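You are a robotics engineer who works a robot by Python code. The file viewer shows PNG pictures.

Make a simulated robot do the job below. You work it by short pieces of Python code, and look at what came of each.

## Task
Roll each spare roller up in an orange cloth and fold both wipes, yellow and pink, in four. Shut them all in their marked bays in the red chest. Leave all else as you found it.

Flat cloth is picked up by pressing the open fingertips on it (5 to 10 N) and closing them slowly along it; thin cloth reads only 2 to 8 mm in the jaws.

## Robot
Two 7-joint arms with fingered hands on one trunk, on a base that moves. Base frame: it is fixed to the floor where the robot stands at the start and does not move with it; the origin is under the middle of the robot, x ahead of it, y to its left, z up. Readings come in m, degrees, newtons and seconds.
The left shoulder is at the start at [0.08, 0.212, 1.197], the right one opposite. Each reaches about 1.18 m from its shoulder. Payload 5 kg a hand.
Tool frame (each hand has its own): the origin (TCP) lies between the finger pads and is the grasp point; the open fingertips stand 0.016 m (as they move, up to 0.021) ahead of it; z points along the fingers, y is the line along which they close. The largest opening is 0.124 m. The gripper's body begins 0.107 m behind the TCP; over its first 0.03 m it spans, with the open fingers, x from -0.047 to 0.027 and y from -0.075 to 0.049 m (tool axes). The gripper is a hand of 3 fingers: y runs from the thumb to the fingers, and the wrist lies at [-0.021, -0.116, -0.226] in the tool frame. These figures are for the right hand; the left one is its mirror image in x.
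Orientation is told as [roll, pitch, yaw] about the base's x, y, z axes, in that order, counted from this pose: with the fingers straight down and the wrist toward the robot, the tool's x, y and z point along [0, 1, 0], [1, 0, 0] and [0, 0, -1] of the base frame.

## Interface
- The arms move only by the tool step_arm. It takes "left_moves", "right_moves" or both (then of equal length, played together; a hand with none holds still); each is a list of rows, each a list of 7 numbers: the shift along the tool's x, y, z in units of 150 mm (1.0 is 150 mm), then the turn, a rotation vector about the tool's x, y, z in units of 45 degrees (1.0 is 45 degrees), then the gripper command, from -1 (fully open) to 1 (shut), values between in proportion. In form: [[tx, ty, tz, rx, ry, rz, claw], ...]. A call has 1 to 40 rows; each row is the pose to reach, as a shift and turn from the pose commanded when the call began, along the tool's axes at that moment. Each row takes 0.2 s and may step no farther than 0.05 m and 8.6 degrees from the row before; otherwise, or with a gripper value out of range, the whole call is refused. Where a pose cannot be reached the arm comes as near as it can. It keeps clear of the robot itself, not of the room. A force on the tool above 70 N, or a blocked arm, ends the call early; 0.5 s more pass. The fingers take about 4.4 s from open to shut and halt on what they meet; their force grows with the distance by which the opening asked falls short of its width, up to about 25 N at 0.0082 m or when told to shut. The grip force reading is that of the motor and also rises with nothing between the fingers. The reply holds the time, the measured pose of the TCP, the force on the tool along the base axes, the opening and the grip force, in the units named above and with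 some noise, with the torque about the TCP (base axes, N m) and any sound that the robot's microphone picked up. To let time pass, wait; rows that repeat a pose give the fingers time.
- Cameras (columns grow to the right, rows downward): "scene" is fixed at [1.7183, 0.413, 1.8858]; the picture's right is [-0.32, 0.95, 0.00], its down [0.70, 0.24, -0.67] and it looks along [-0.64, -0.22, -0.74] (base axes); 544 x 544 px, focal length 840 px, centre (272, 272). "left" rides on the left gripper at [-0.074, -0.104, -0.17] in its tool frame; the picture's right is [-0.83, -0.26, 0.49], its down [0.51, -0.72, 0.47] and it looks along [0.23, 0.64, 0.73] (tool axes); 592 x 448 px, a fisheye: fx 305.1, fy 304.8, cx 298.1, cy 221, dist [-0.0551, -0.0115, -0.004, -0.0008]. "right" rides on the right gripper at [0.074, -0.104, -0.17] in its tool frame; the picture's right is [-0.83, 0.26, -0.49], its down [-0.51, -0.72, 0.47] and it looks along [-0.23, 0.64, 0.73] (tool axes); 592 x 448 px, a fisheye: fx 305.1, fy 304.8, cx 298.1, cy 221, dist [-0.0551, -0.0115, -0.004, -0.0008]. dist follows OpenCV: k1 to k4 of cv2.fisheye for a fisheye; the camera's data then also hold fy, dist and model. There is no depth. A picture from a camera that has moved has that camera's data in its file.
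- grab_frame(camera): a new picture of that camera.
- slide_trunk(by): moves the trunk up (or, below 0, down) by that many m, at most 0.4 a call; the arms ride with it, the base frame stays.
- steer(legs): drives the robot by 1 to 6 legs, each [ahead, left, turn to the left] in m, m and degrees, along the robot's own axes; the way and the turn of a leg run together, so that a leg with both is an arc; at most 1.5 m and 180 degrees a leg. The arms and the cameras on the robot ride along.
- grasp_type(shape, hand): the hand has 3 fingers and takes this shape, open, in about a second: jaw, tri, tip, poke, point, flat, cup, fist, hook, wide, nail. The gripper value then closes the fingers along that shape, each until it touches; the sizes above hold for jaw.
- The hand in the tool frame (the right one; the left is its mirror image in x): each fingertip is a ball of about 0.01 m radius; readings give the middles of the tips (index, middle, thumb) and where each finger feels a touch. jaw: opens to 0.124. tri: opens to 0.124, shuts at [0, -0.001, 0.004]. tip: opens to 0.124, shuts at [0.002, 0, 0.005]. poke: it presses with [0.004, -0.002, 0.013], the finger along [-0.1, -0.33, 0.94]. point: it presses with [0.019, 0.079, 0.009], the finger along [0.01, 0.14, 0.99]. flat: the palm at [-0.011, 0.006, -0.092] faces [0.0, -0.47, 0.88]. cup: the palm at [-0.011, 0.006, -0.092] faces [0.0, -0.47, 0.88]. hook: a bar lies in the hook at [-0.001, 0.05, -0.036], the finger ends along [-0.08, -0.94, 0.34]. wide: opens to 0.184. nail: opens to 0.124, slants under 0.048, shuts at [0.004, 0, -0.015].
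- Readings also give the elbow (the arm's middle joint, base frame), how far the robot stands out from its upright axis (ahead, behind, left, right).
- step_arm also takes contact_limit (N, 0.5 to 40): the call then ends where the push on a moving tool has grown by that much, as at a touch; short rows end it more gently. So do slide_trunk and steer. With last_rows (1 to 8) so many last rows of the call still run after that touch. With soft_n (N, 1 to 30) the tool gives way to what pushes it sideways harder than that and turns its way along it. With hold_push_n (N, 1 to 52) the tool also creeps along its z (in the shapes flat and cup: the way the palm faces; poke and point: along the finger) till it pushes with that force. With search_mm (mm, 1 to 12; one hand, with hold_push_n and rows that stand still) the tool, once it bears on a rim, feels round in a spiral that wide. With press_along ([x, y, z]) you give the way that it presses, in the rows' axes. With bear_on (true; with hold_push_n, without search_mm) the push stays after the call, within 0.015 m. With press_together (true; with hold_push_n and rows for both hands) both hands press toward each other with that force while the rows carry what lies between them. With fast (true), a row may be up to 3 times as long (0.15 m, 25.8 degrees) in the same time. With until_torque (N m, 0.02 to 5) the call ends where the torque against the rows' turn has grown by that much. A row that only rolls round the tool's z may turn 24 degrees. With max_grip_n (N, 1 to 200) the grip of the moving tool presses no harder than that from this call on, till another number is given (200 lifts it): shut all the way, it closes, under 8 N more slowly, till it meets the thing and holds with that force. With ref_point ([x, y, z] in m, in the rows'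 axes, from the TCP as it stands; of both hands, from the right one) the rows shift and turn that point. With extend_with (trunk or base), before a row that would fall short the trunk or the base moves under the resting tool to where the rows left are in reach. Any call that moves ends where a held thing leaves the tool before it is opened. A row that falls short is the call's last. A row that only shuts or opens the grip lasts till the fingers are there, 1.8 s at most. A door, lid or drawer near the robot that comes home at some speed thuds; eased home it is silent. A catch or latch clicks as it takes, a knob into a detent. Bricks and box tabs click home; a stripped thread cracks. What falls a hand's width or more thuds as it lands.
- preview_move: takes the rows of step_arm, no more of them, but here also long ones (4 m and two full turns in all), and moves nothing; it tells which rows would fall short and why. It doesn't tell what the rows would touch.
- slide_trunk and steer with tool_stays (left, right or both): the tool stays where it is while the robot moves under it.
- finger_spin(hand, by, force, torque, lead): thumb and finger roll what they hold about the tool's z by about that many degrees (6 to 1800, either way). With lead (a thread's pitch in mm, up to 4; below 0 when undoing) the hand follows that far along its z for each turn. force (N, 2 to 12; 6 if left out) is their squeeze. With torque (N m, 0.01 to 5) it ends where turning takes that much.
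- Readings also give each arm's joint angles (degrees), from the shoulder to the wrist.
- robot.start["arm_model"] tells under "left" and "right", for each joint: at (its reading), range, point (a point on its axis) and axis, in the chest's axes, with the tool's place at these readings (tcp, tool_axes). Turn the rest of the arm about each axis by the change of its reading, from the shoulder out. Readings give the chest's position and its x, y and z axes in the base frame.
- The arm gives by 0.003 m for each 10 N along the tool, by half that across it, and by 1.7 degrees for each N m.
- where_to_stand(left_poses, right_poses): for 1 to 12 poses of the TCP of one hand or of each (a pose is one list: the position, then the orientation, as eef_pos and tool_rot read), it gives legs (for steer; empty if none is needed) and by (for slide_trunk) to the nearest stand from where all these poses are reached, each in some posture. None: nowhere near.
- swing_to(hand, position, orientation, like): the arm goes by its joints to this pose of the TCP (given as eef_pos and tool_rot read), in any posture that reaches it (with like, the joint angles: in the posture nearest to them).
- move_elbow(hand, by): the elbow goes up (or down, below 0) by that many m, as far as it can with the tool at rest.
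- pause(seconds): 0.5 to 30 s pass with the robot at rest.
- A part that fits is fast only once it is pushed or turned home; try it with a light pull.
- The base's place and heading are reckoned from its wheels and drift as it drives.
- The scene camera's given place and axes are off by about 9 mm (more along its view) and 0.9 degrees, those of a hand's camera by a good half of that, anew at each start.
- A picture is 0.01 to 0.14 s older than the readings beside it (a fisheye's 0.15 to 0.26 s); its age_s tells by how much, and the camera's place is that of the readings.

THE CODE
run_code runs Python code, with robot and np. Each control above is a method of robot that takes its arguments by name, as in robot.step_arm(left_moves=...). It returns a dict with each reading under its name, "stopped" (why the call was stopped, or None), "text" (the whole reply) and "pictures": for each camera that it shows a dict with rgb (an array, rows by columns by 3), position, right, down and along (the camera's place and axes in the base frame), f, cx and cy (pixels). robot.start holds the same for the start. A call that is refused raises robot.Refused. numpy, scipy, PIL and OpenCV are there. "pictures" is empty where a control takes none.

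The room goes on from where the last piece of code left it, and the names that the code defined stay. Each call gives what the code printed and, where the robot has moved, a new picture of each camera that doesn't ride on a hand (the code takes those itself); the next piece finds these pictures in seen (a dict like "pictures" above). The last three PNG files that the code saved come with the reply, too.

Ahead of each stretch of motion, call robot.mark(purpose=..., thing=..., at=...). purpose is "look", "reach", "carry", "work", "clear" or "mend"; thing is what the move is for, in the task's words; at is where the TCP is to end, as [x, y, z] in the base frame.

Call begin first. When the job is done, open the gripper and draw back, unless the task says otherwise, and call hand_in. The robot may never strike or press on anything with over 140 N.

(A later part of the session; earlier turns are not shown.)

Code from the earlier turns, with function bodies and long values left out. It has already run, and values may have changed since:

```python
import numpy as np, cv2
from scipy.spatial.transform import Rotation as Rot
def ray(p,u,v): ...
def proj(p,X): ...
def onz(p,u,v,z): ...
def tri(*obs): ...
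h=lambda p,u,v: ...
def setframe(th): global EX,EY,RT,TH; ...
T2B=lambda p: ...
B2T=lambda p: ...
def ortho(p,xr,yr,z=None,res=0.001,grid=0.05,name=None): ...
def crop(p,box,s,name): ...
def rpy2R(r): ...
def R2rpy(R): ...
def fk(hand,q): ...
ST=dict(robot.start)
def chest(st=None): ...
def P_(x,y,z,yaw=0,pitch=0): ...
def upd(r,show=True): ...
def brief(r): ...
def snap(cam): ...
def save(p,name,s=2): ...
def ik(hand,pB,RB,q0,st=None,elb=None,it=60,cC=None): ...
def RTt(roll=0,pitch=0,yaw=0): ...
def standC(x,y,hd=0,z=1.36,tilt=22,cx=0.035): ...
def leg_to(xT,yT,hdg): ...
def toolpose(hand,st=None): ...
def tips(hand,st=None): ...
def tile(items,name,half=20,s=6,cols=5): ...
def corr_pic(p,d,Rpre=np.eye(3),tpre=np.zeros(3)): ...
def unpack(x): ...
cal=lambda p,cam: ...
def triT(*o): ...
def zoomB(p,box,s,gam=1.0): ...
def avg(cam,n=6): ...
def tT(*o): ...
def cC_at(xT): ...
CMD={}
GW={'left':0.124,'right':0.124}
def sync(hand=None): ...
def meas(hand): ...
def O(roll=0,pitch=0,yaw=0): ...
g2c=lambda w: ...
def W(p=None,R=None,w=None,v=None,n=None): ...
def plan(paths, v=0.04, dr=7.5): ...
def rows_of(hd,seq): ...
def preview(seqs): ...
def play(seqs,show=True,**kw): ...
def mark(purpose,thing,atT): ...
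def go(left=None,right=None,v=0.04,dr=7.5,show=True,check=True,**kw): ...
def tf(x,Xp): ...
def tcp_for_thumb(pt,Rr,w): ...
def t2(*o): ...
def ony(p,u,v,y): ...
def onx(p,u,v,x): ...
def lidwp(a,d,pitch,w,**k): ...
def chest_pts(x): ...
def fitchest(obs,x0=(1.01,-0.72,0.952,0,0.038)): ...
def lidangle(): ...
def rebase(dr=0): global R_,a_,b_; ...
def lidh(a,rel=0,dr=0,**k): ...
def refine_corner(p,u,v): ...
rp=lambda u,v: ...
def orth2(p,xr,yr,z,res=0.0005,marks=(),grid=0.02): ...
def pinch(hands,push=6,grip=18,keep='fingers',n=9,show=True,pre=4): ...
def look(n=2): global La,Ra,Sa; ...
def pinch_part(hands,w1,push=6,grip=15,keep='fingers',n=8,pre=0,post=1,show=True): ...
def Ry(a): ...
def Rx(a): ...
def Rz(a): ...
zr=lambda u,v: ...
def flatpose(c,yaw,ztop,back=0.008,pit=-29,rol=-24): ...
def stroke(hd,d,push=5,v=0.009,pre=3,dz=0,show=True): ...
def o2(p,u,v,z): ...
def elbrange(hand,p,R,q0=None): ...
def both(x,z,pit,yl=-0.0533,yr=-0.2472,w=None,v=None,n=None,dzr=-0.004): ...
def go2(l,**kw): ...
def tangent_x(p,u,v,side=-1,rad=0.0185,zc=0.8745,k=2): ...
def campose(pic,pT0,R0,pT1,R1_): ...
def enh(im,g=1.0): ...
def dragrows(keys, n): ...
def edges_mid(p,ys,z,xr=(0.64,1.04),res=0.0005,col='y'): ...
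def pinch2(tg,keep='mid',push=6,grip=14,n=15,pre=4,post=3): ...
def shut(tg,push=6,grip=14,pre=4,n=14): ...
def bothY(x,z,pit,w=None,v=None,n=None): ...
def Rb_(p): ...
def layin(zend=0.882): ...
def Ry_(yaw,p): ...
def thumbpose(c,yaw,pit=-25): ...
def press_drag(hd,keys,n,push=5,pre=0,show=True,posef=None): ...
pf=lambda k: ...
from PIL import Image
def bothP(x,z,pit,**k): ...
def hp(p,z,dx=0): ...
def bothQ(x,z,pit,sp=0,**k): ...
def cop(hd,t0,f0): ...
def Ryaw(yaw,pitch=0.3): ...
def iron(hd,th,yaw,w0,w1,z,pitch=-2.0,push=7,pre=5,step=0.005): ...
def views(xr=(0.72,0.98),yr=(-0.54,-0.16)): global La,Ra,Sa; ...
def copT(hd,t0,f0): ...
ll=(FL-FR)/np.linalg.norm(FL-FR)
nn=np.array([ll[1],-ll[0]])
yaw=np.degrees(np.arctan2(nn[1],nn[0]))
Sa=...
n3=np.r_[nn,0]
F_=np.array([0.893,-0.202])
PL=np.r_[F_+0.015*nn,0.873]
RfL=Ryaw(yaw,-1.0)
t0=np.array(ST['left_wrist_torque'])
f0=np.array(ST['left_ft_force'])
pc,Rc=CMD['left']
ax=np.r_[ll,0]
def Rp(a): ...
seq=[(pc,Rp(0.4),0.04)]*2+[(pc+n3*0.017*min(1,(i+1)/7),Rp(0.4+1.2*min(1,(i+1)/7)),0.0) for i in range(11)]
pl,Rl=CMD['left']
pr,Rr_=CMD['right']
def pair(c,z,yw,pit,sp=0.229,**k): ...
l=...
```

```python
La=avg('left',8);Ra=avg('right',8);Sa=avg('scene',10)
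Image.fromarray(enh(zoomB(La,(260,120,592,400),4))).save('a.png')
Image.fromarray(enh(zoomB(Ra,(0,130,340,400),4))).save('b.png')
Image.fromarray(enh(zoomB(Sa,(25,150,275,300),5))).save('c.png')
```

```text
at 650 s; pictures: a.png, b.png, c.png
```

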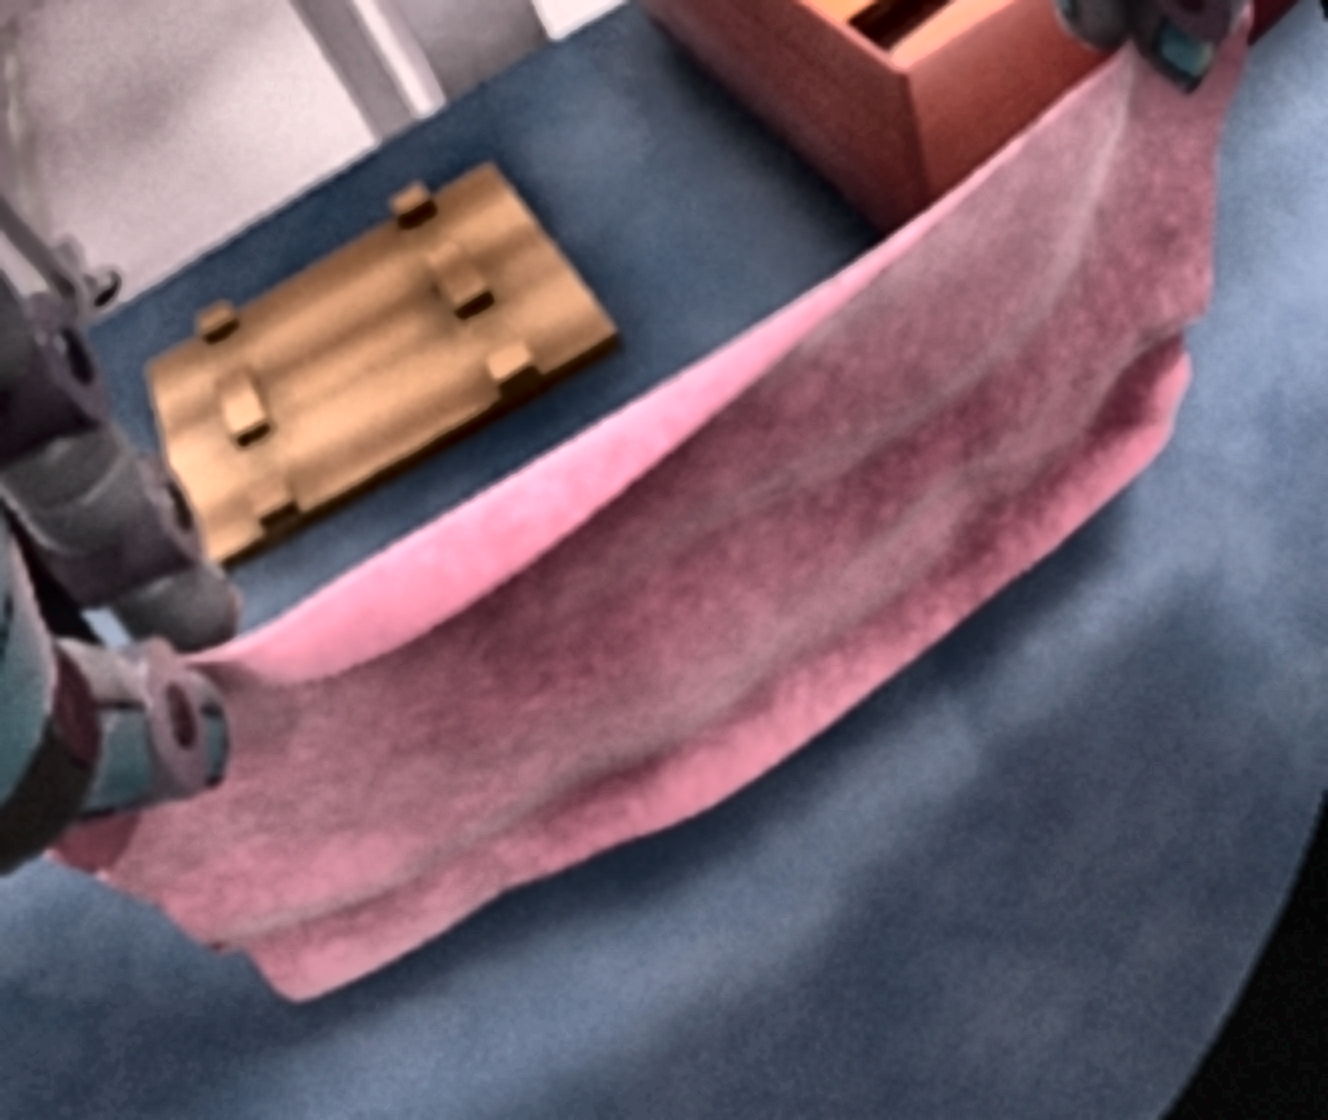

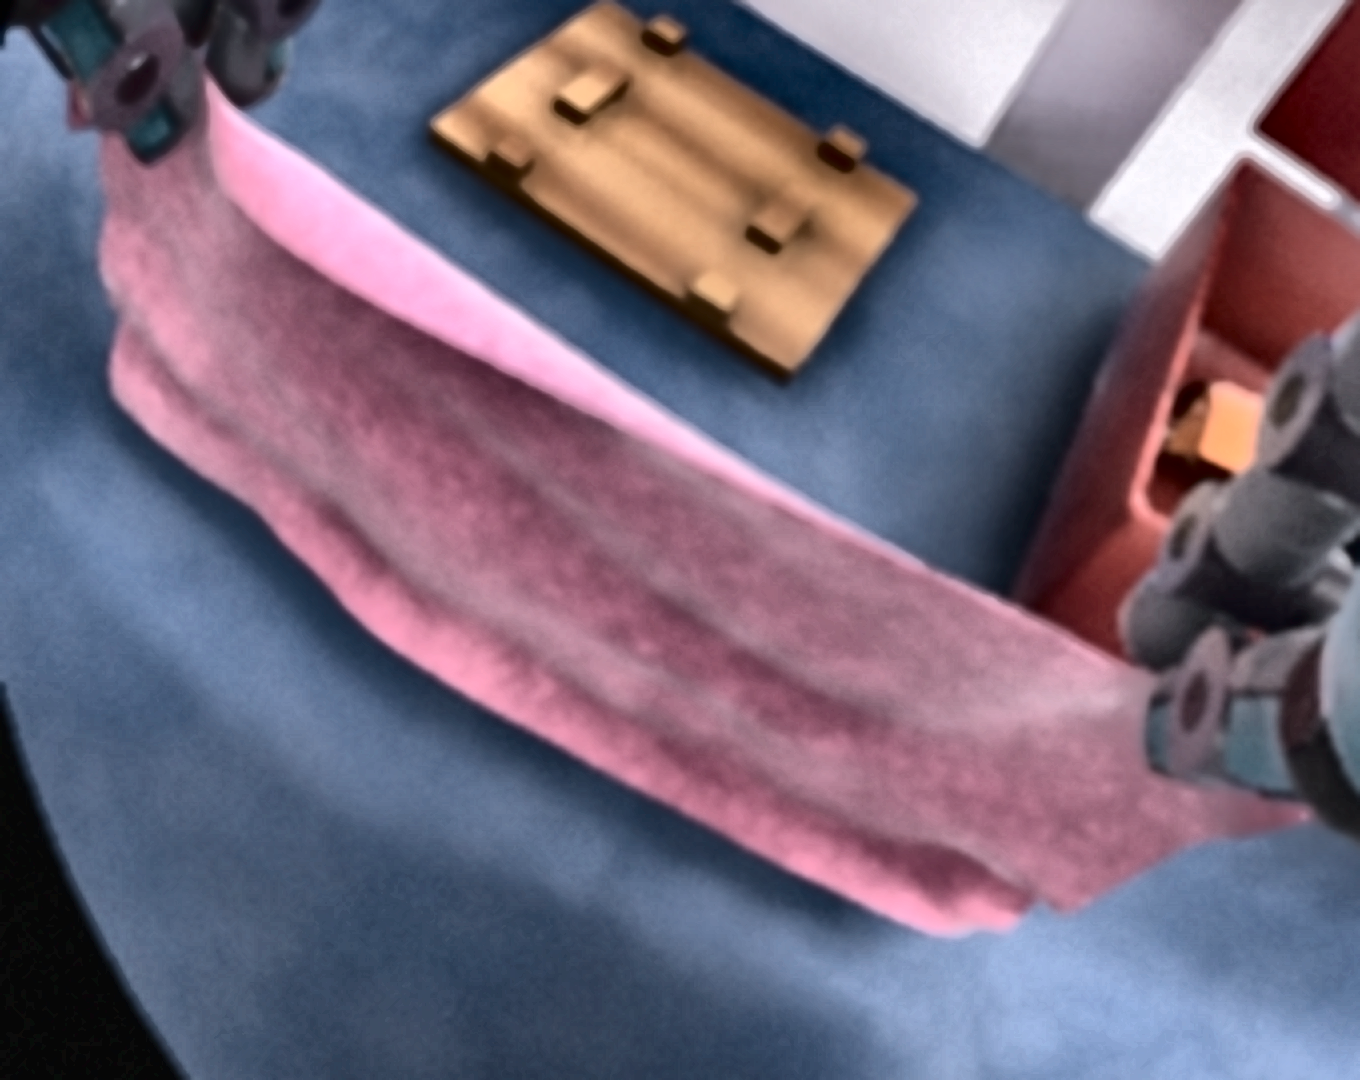

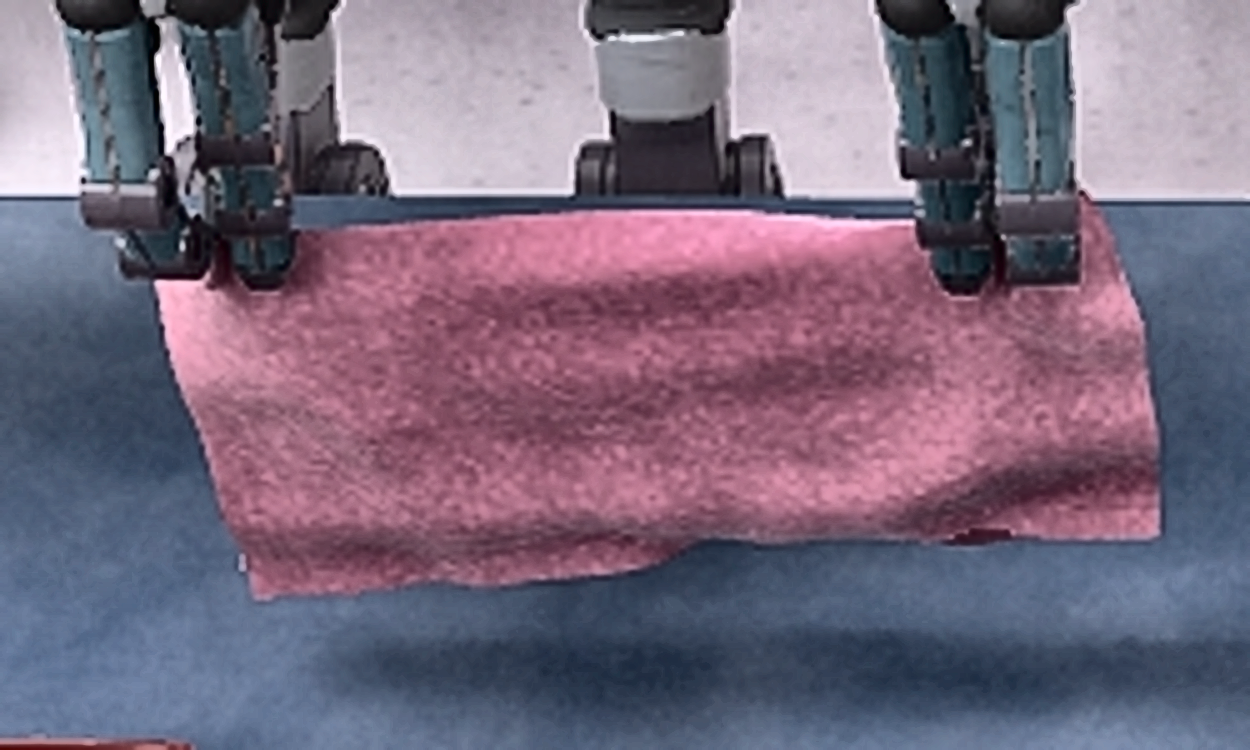

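```python
print(t2((La,669,740),(Ra,56,455)),t2((La,1102,460),(Ra,475,728)),t2((La,1114,425),(Ra,508,723)),t2((La,1122,397),(Ra,535,716)))
for u,v in[(25+255/5,150+600/5),(25+1160/5,150+537/5),(25+750/5,150+542/5)]:
    print([np.round(B2T(onz(Sa,u,v,z)),3) for z in(0.88,0.895,0.91,0.925)])
```

```text
(array([ 0.8654, -0.1493,  0.8885]), [0.0004, 0.0004]) (array([ 0.8741, -0.4409,  0.8791]), [0.0011, 0.0011]) (array([ 0.8749, -0.4504,  0.9021]), [0.001, 0.001]) (array([ 0.876 , -0.4569,  0.9198]), [0.0004, 0.0004])
[array([ 0.881, -0.441,  0.88 ]), array([ 0.894, -0.436,  0.895]), array([ 0.907, -0.431,  0.91 ]), array([ 0.92 , -0.426,  0.925])]
[array([ 0.851, -0.148,  0.88 ]), array([ 0.865, -0.147,  0.895]), array([ 0.878, -0.147,  0.91 ]), array([ 0.892, -0.146,  0.925])]
[array([ 0.854, -0.282,  0.88 ]), array([ 0.868, -0.28 ,  0.895]), array([ 0.881, -0.277,  0.91 ]), array([ 0.895, -0.275,  0.925])]
at 650 s; pictures: none, as the robot has not moved
```

```python
mark('work','pink wipe',(0.715,-0.31,0.89))
c=-0.31
l=[pair((0.872,c),1.015,0,-15,v=0.012),pair((0.845,c),1.003,0,-18,v=0.012),pair((0.815,c),0.986,0,-21,v=0.012),pair((0.775,c),0.947,0,-25,v=0.014),pair((0.737,c),0.907,0,-29,v=0.014),pair((0.715,c),0.891,0,-30,v=0.01)]
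r=go2(l,max_grip_n=14)
look(3)
Image.fromarray(enh(orth2(Sa,(0.64,0.90),(-0.50,-0.11),0.858,res=0.0004))).save('c.png')
```

```text
t=653.7 stopped=None
 left: T[ 0.7152 -0.1946  0.8888] rpyT[  0.4 -30.   -0.5] F_T[ 0.2 -2.1  0.5] w=0.0 gf=14.4 elbT[0.1   0.013 1.021] q=[-20.6, 38.0, -1.4, 135.5, -12.0, -38.3, 46.4]
 right: T[ 0.7144 -0.4241  0.8882] rpyT[  0.2 -29.9  -0.1] F_T[-0.3  1.4 -1. ] w=0.0 gf=13.7 elbT[ 0.66  -0.85   1.114] q=[72.0, 21.5, -114.6, 126.6, -16.3, -108.8, 108.3]
  | left joints allow a turn about the tool's z of: [60.0, -50.0]
  | right joints allow a turn about the tool's z of: [80.0, -130.0]
  | stops so far: 2
   left meas-cmd mm [ 0.2  0.9 -2.2] deg 0.5 rows 19
   right meas-cmd mm [-0.6  0.4  0.2] deg 0.2 rows 19
at 654 s; pictures: scene, a.png, b.png, c.png
```

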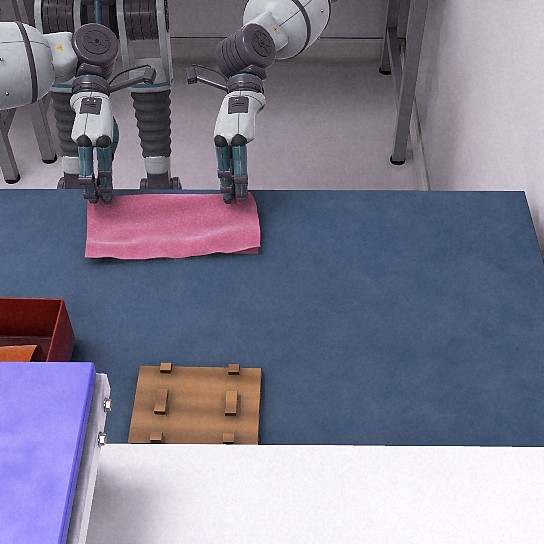

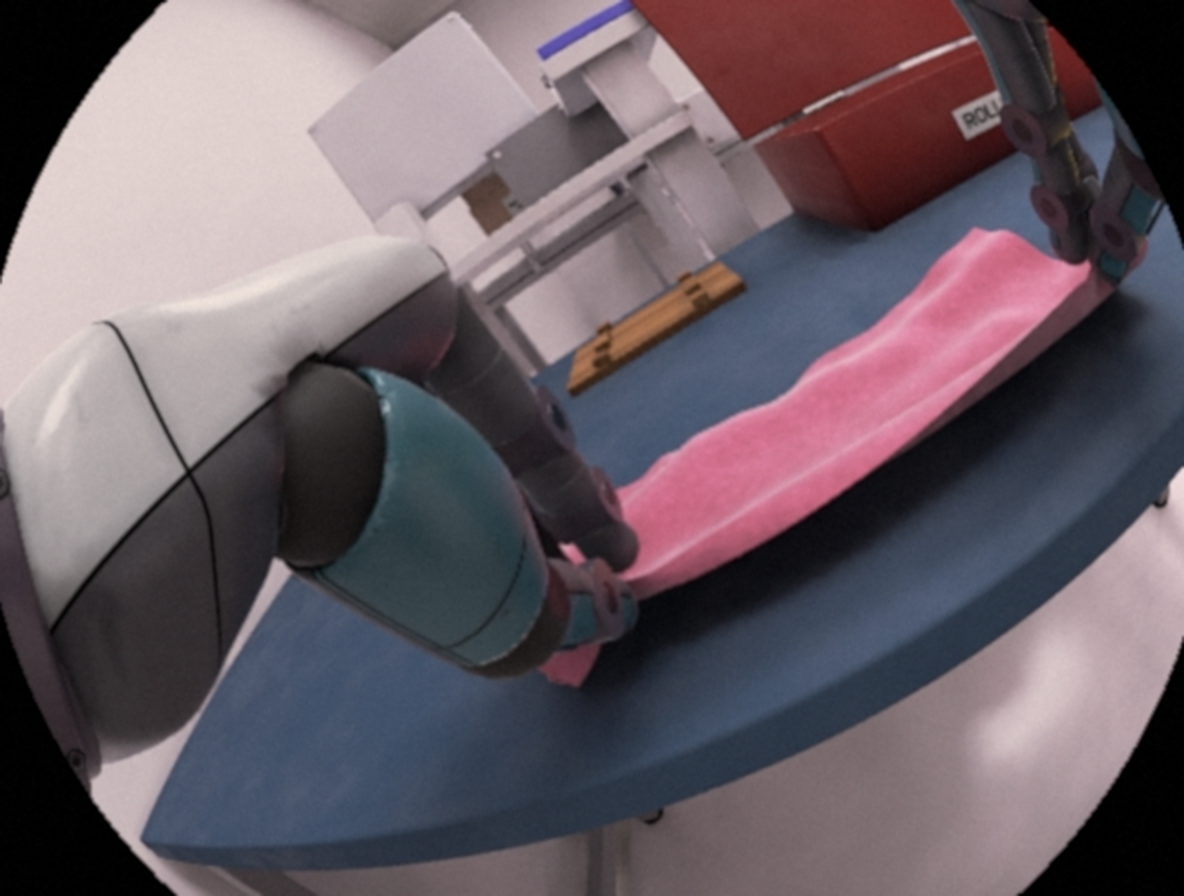

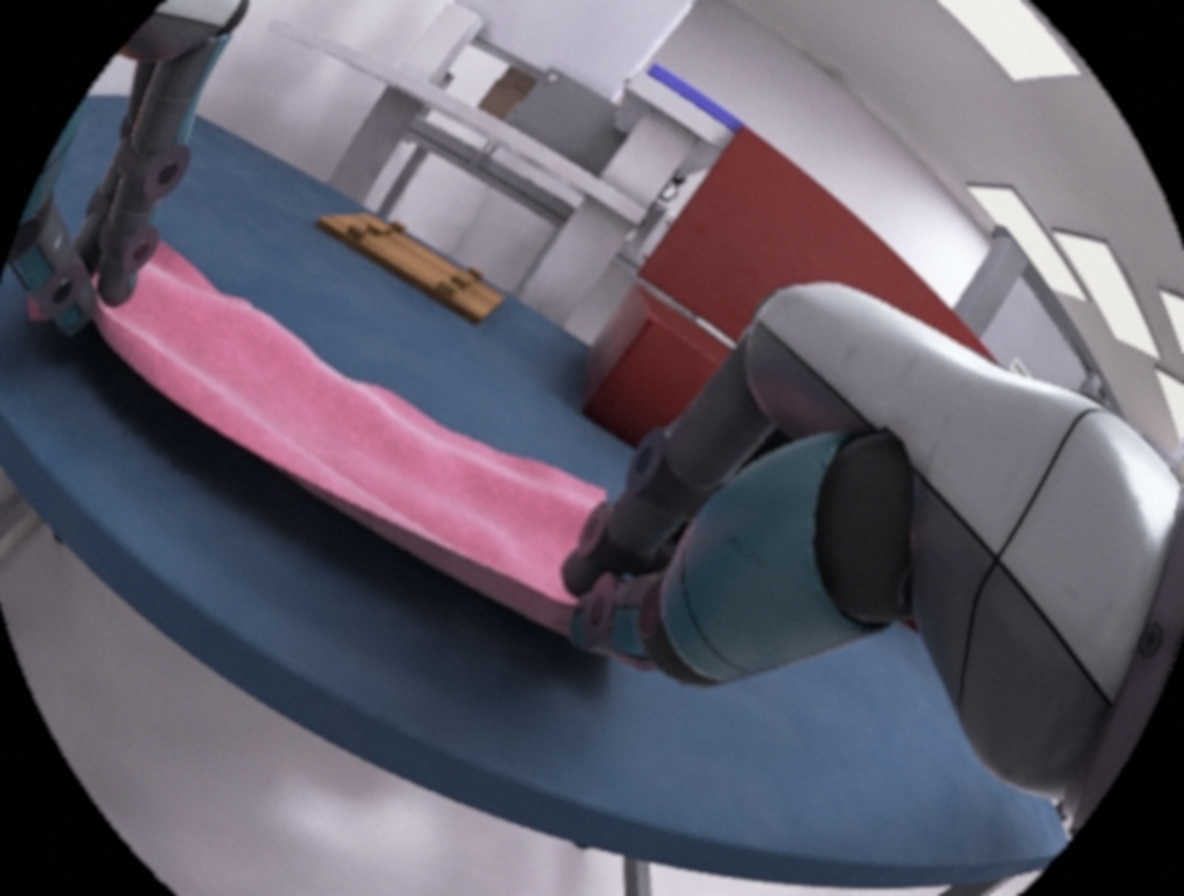

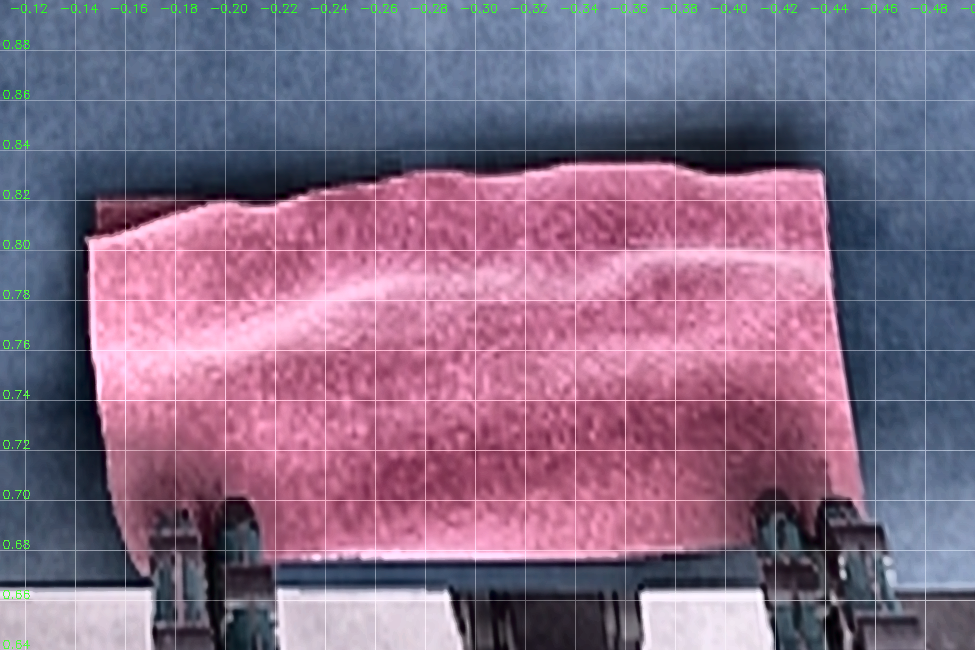

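```python
GW['left']=GW['right']=0.004
mark('clear','pink wipe',(0.70,-0.31,0.945))
r=go2([pair((0.710,c),0.893,0,-30,w=0.024,n=6),pair((0.690,c),0.903,0,-24,w=0.03,v=0.012),pair((0.697,c),0.945,0,-4,w=0.04,v=0.02)])
La=avg('left',5);Ra=avg('right',5);Sa=avg('scene',10)
Image.fromarray(enh(orth2(Sa,(0.64,0.90),(-0.50,-0.11),0.858,res=0.0004))).save('c.png')
Image.fromarray(enh(zoomB(La,(270,90,592,360),4))).save('a.png')
Image.fromarray(enh(zoomB(Ra,(30,100,340,370),4))).save('b.png')
```

```text
t=657.3 stopped=None
 left: T[ 0.6967 -0.1948  0.9419] rpyT[ 0.2 -4.   0. ] F_T[-0.1 -0.3  0.5] w=0.0399 gf=0.1 elbT[0.234 0.11  1.084] q=[-3.8, 55.3, -5.2, 142.0, 22.6, -73.1, 45.4]
 right: T[ 0.6972 -0.4256  0.9416] rpyT[ 0.1 -3.9  0. ] F_T[ 0.1 -0.3 -0.7] w=0.0393 gf=0.1 elbT[ 0.664 -0.879  1.143] q=[73.8, 25.5, -95.4, 132.4, 18.9, -104.3, 100.0]
  | left joints allow a turn about the tool's z of: [250.0, -50.0]
  | right joints allow a turn about the tool's z of: [50.0, -100.0]
  | stops so far: 2
   left meas-cmd mm [-0.3  0.7 -3.1] deg 0.2 rows 11
   right meas-cmd mm [ 0.2 -1.1 -0.4] deg 0.1 rows 11
at 657 s; pictures: scene, c.png, a.png, b.png
```

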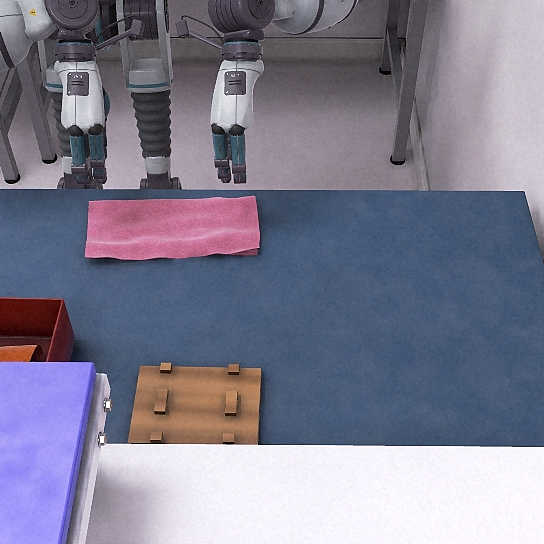

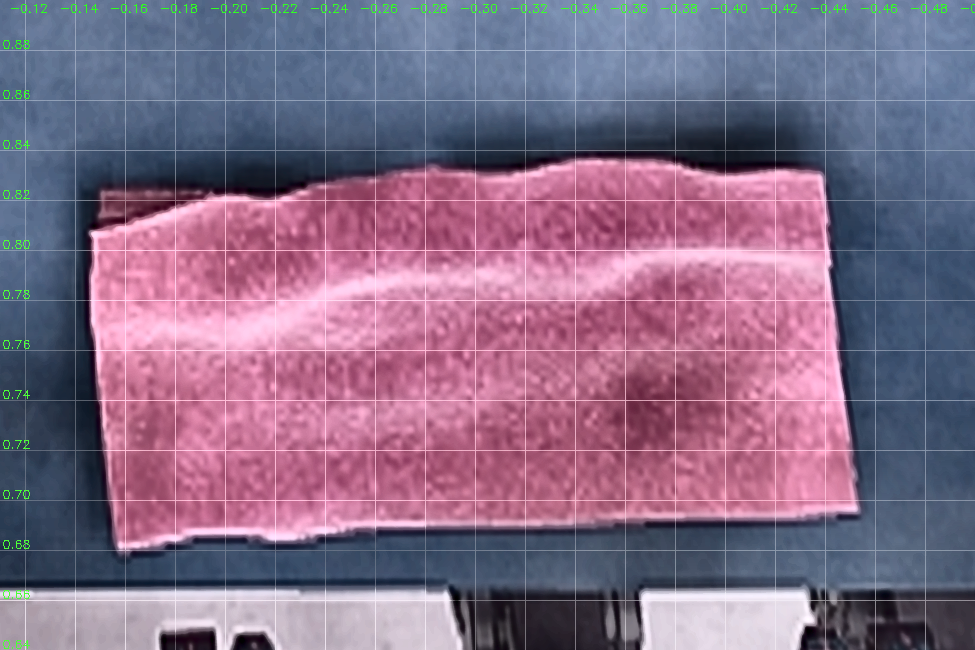

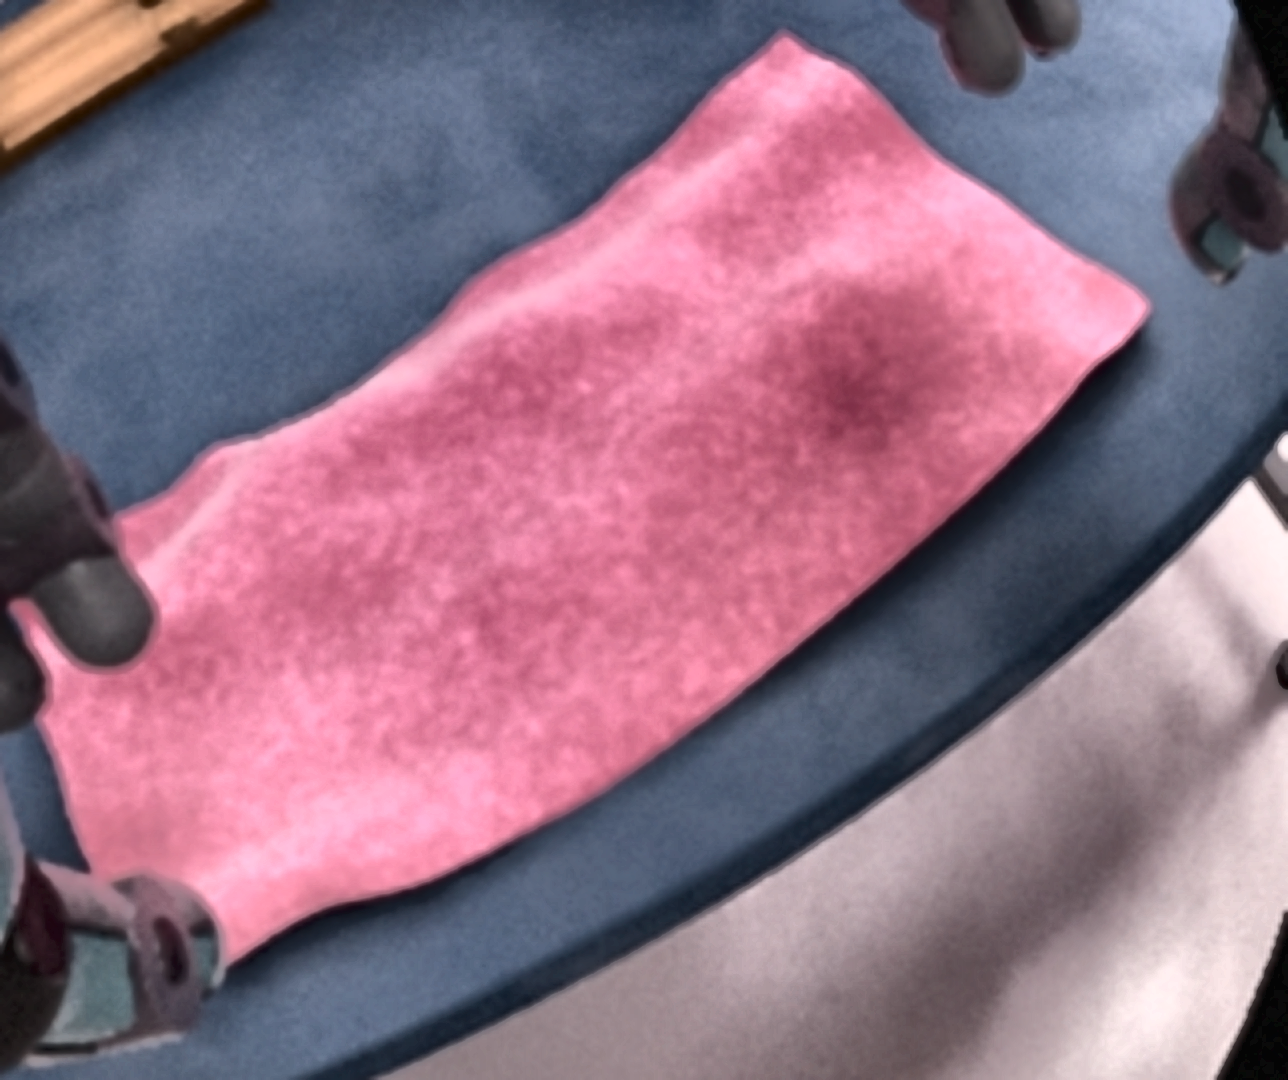

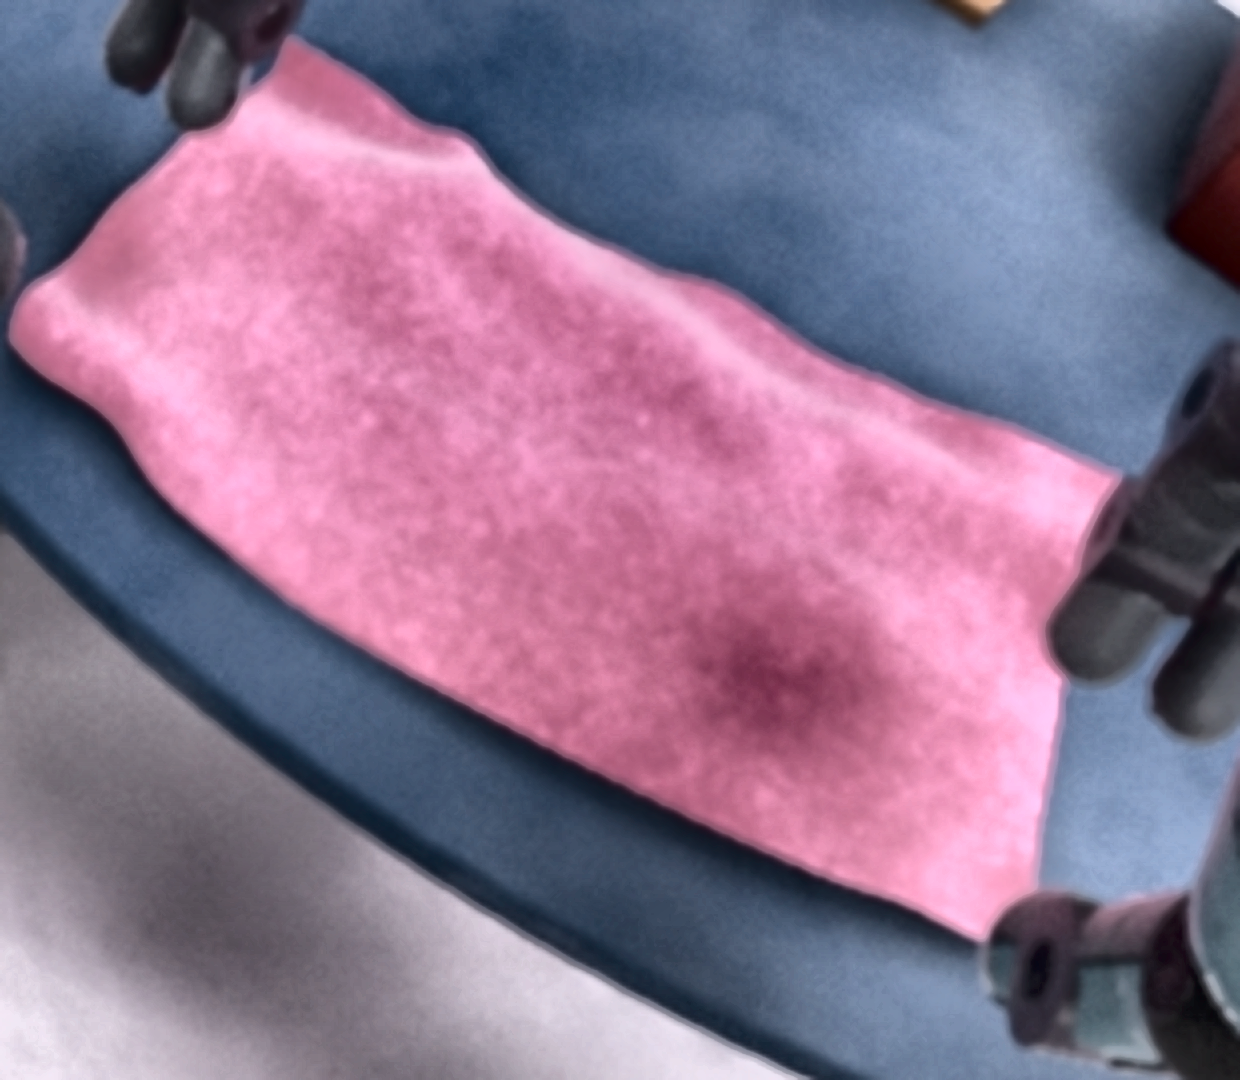

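```python
R92=Ryaw(92.5,0.3)
mark('reach','pink wipe',(0.757,-0.299,0.87))
r=go(left=[W((0.715,-0.14,0.958),O(0,-2,0),v=0.03),W((0.75,-0.06,0.965),O(0,0,0),v=0.03),W((0.755,-0.05,0.965),O(0,0,0))],
     right=[W((0.72,-0.395,0.945),Ryaw(35,-1),w=0.06,v=0.03),W((0.755,-0.305,0.925),Ryaw(88),w=0.072,v=0.03),W((0.757,-0.299,0.90),R92,w=0.072,v=0.014)])
if r:
    La=avg('left',5);Ra=avg('right',5);Sa=avg('scene',6)
    Image.fromarray(enh(orth2(Ra,(0.64,0.90),(-0.50,-0.11),0.855,res=0.0004))).save('b.png')
    Image.fromarray(enh(zoomB(La,(340,80,592,300),5))).save('a.png')
    Image.fromarray(enh(zoomB(Sa,(70,180,275,275),6))).save('c.png')
```

```text
t=660.6 stopped=None
 left: T[ 0.7558 -0.0486  0.9625] rpyT[ 0.3  0.1 -0.1] F_T[ 0.2 -0.3  0.9] w=0.0399 gf=0.2 elbT[0.239 0.16  1.171] q=[-9.3, 66.1, 11.4, 127.0, 45.7, -62.5, 33.3]
 right: T[ 0.7578 -0.2991  0.9005] rpyT[ 0.2  0.4 92.4] F_T[ 0.2 -0.3 -0.5] w=0.0705 gf=0.0 elbT[ 0.734 -0.82   1.293] q=[95.8, 17.8, -111.3, 102.5, 83.6, -32.5, -7.9]
  | left joints allow a turn about the tool's z of: [210.0, -70.0]
  | right joints allow a turn about the tool's z of: [160.0, -170.0]
  | stops so far: 2
   left meas-cmd mm [ 0.8  1.4 -2.5] deg 0.3 rows 14
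   right meas-cmd mm [ 0.8 -0.1  0.5] deg 0.2 rows 14
at 661 s; pictures: scene, b.png, a.png, c.png
```

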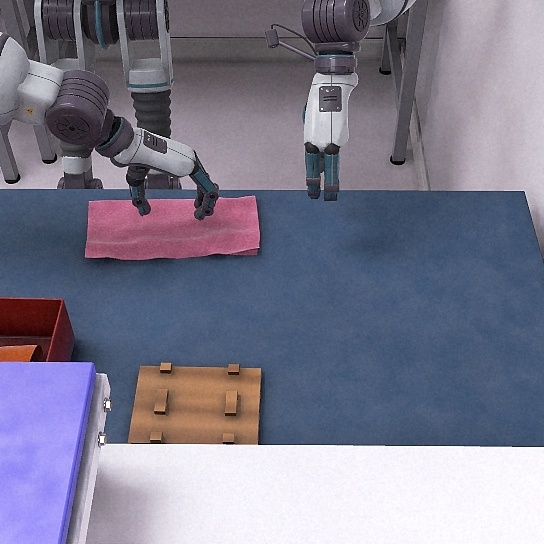

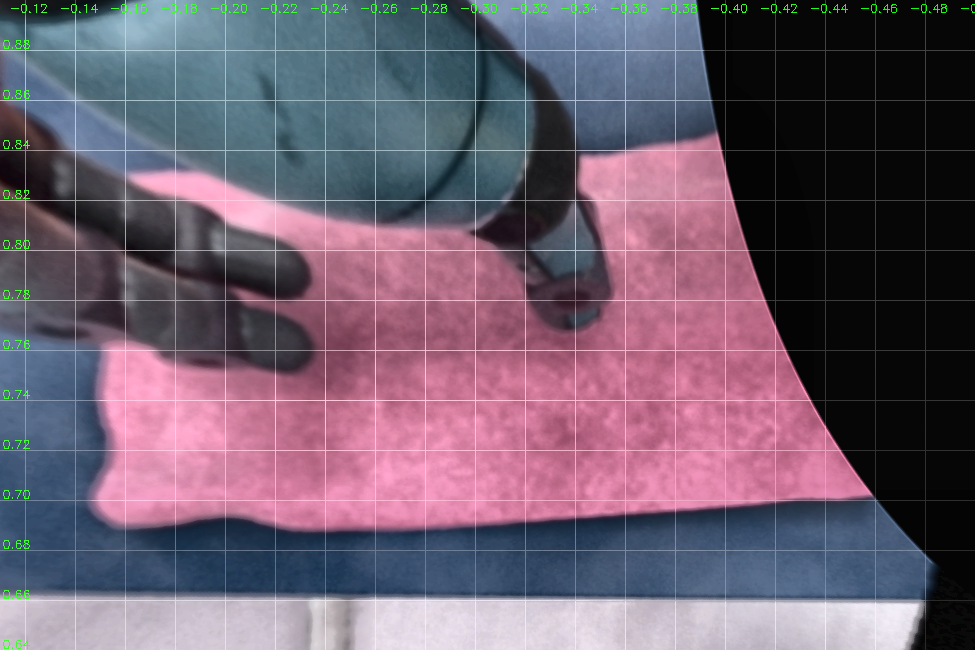

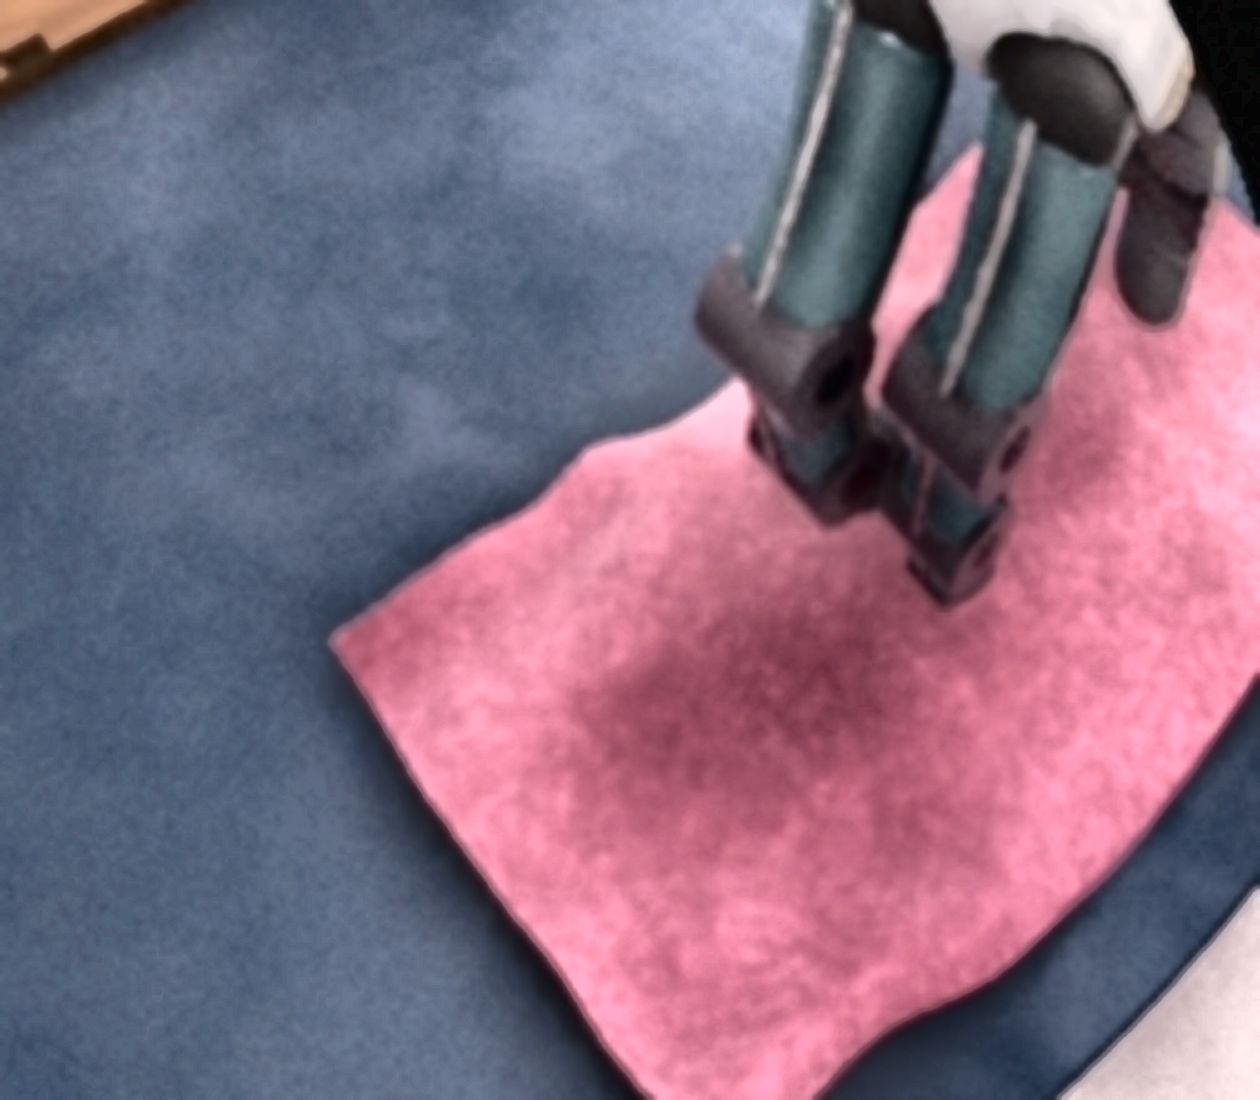

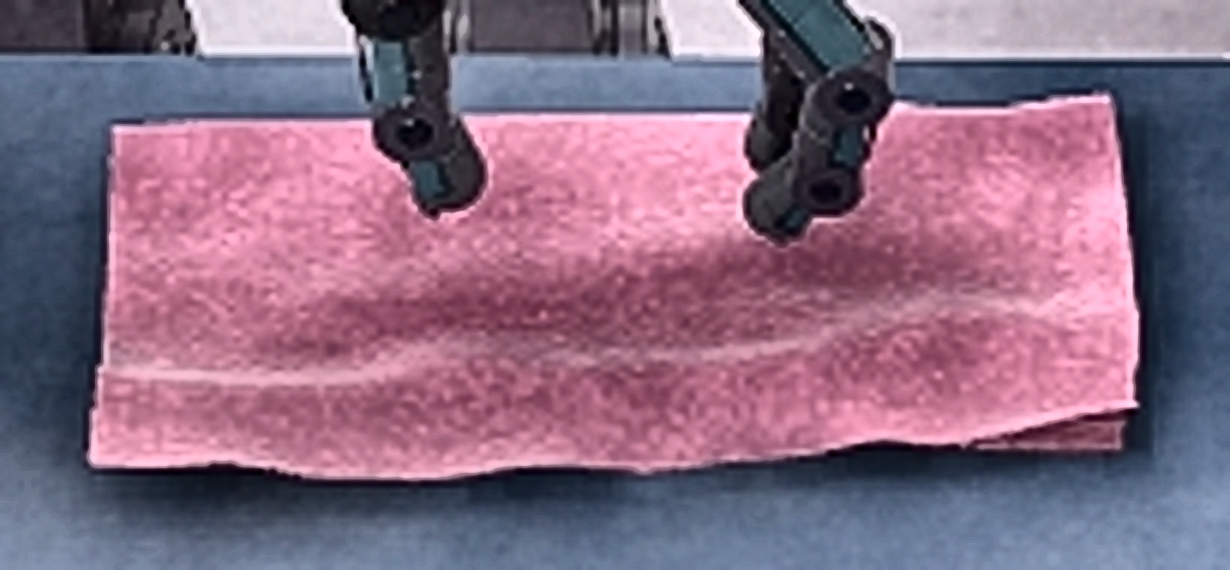

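```python
def s6(u,v,z): return np.round(B2T(onz(Sa,70+u/6-0.42,180+v/6-0.42,z)),4)
print('thumb',s6(452,178,0.902),'index',s6(772,138,0.90),'mid',s6(778,207,0.90))
print('corners',s6(112,126,0.868),s6(90,465,0.865),s6(1110,96,0.872),s6(1138,405,0.868),s6(1121,447,0.857))
print('ends',s6(104,300,0.862),s6(1130,270,0.862))
print(np.round(B2T(tips('right')),4))
```

```text
thumb [ 0.7619 -0.3395  0.902 ] index [ 0.743  -0.2505  0.9   ] mid [ 0.7709 -0.2469  0.9   ]
corners [ 0.7059 -0.4503  0.868 ] [ 0.8384 -0.4361  0.865 ] [ 0.6955 -0.156   0.872 ] [ 0.8164 -0.1451  0.868 ] [ 0.8223 -0.15    0.857 ]
ends [ 0.7716 -0.4433  0.862 ] [ 0.7576 -0.1488  0.862 ]
[[ 0.746  -0.2549  0.8955]
 [ 0.7719 -0.2528  0.8952]
 [ 0.7602 -0.3451  0.8981]]
at 661 s; pictures: none, as the robot has not moved
```

```python
PR=np.array((0.758,-0.299,0.870))
r=go(right=[W(PR,R92,w=0.072,v=0.009)])
t0=np.array(ST['right_wrist_torque']);f0=np.array(ST['right_ft_force'])
r=play({'right':[(PR,R92,0.072)]*5},True,hold_push_n=7)
print(copT('right',t0,f0),ST['right_fingertips'])
```

```text
t=661.9 stopped=None
 left: T[ 0.7556 -0.049   0.9628] rpyT[ 0.3  0.1 -0.1] F_T[ 0.  -0.2  0.5] w=0.0399 gf=0.1 elbT[0.239 0.16  1.171] q=[-9.3, 66.1, 11.4, 127.1, 45.7, -62.5, 33.3]
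 right: T[ 0.7584 -0.2996  0.8698] rpyT[ 0.2  0.4 92.3] F_T[ 0.3 -0.1 -0.1] w=0.0705 gf=0.0 elbT[ 0.731 -0.815  1.271] q=[93.2, 17.3, -112.0, 100.4, 82.1, -31.4, -8.9]
  | right joints allow a turn about the tool's z of: [0.0, -170.0]
  | stops so far: 2
   right meas-cmd mm [ 0.4 -0.6 -0.2] deg 0.3 rows 4
t=663.1 stopped=None
 left: T[ 0.7555 -0.0495  0.9625] rpyT[ 0.4  0.1 -0.1] F_T[ 0.2 -0.5  0.6] w=0.0399 gf=0.1 elbT[0.24  0.159 1.17 ] q=[-9.2, 66.1, 11.2, 127.0, 45.7, -62.6, 33.3]
 right: T[ 0.7584 -0.2989  0.8659] rpyT[ 0.1 -0.1 92.3] F_T[ 0.3 -0.9  7.5] w=0.0702 gf=0.0 elbT[ 0.731 -0.817  1.267] q=[92.6, 17.4, -111.9, 100.1, 81.9, -30.9, -9.4]
  | left_mean force: [0.2, -0.28, 0.76]
  | right_mean force: [0.52, -0.28, 4.37]
  | right joints allow a turn about the tool's z of: [0.0, -170.0]
  | stops so far: 2
   right meas-cmd mm [0. 0. 0.] deg 0.0 rows 5
(array([-0. , -0.8, -7.6]), 'cop tool x,y', np.float64(0.003), np.float64(0.0332)) [[0.0099, 0.0447, 0.0047], [-0.0157, 0.0446, 0.0059], [-0.0005, -0.0461, 0.0027]]
at 663 s; pictures: scene
```

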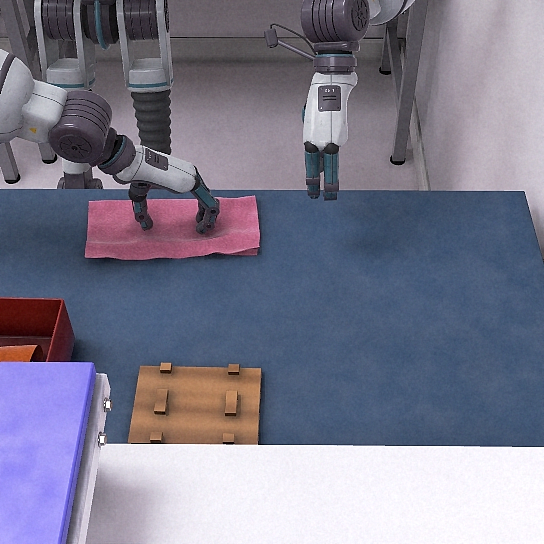

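```python
pc,Rc=CMD['right']
def Rp(a): return Rc@Rot.from_rotvec(np.array([1.,0,0])*np.radians(a)).as_matrix()
print(np.round((Rp(1)[:,1]),3),np.round(Rc[:,1],3))
seq=[(pc,Rp(-0.65),0.072)]*3+[(pc,Rp(-0.65+0.9*min(1,(i+1)/13)),0.0) for i in range(17)]
mark('work','pink wipe',(0.758,-0.299,0.866))
r=play({'right':seq},True,hold_push_n=7,max_grip_n=14)
print(copT('right',t0,f0),ST['right_fingertips'])
La=avg('left',4);Ra=avg('right',4);Sa=avg('scene',6)
Image.fromarray(enh(orth2(Sa,(0.64,0.90),(-0.50,-0.11),0.86,res=0.0004))).save('c.png')
Image.fromarray(enh(zoomB(La,(340,80,592,300),5))).save('a.png');save(Ra,'b.png')
```

```text
[-0.04   0.999 -0.016] [-0.04   0.999  0.002]
t=667.3 stopped=None
 left: T[ 0.7556 -0.0496  0.9632] rpyT[ 0.4  0.  -0.1] F_T[-0.1 -0.3  0.9] w=0.0399 gf=0.0 elbT[0.24  0.159 1.171] q=[-9.2, 66.1, 11.2, 127.1, 45.7, -62.6, 33.3]
 right: T[ 0.7583 -0.2992  0.8659] rpyT[-0.1  0.5 92.4] F_T[ 0.1 -1.3  6.3] w=0.0 gf=13.7 elbT[ 0.732 -0.815  1.268] q=[92.8, 17.2, -112.0, 100.2, 81.3, -31.4, -8.7]
  | left_mean force: [0.2, -0.29, 0.68]
  | right_mean force: [0.15, -0.03, 6.14]
  | right joints allow a turn about the tool's z of: [170.0, -170.0]
  | stops so far: 2
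   right meas-cmd mm [0. 0. 0.] deg 0.0 rows 20
(array([ 0.2, -1.3, -6.4]), 'cop tool x,y', np.float64(0.0041), np.float64(-0.0056)) [[0.0076, 0.0051, 0.0053], [-0.0154, 0.0007, 0.0037], [0.0001, -0.0143, 0.0039]]
at 668 s; pictures: scene, c.png, a.png, b.png
```

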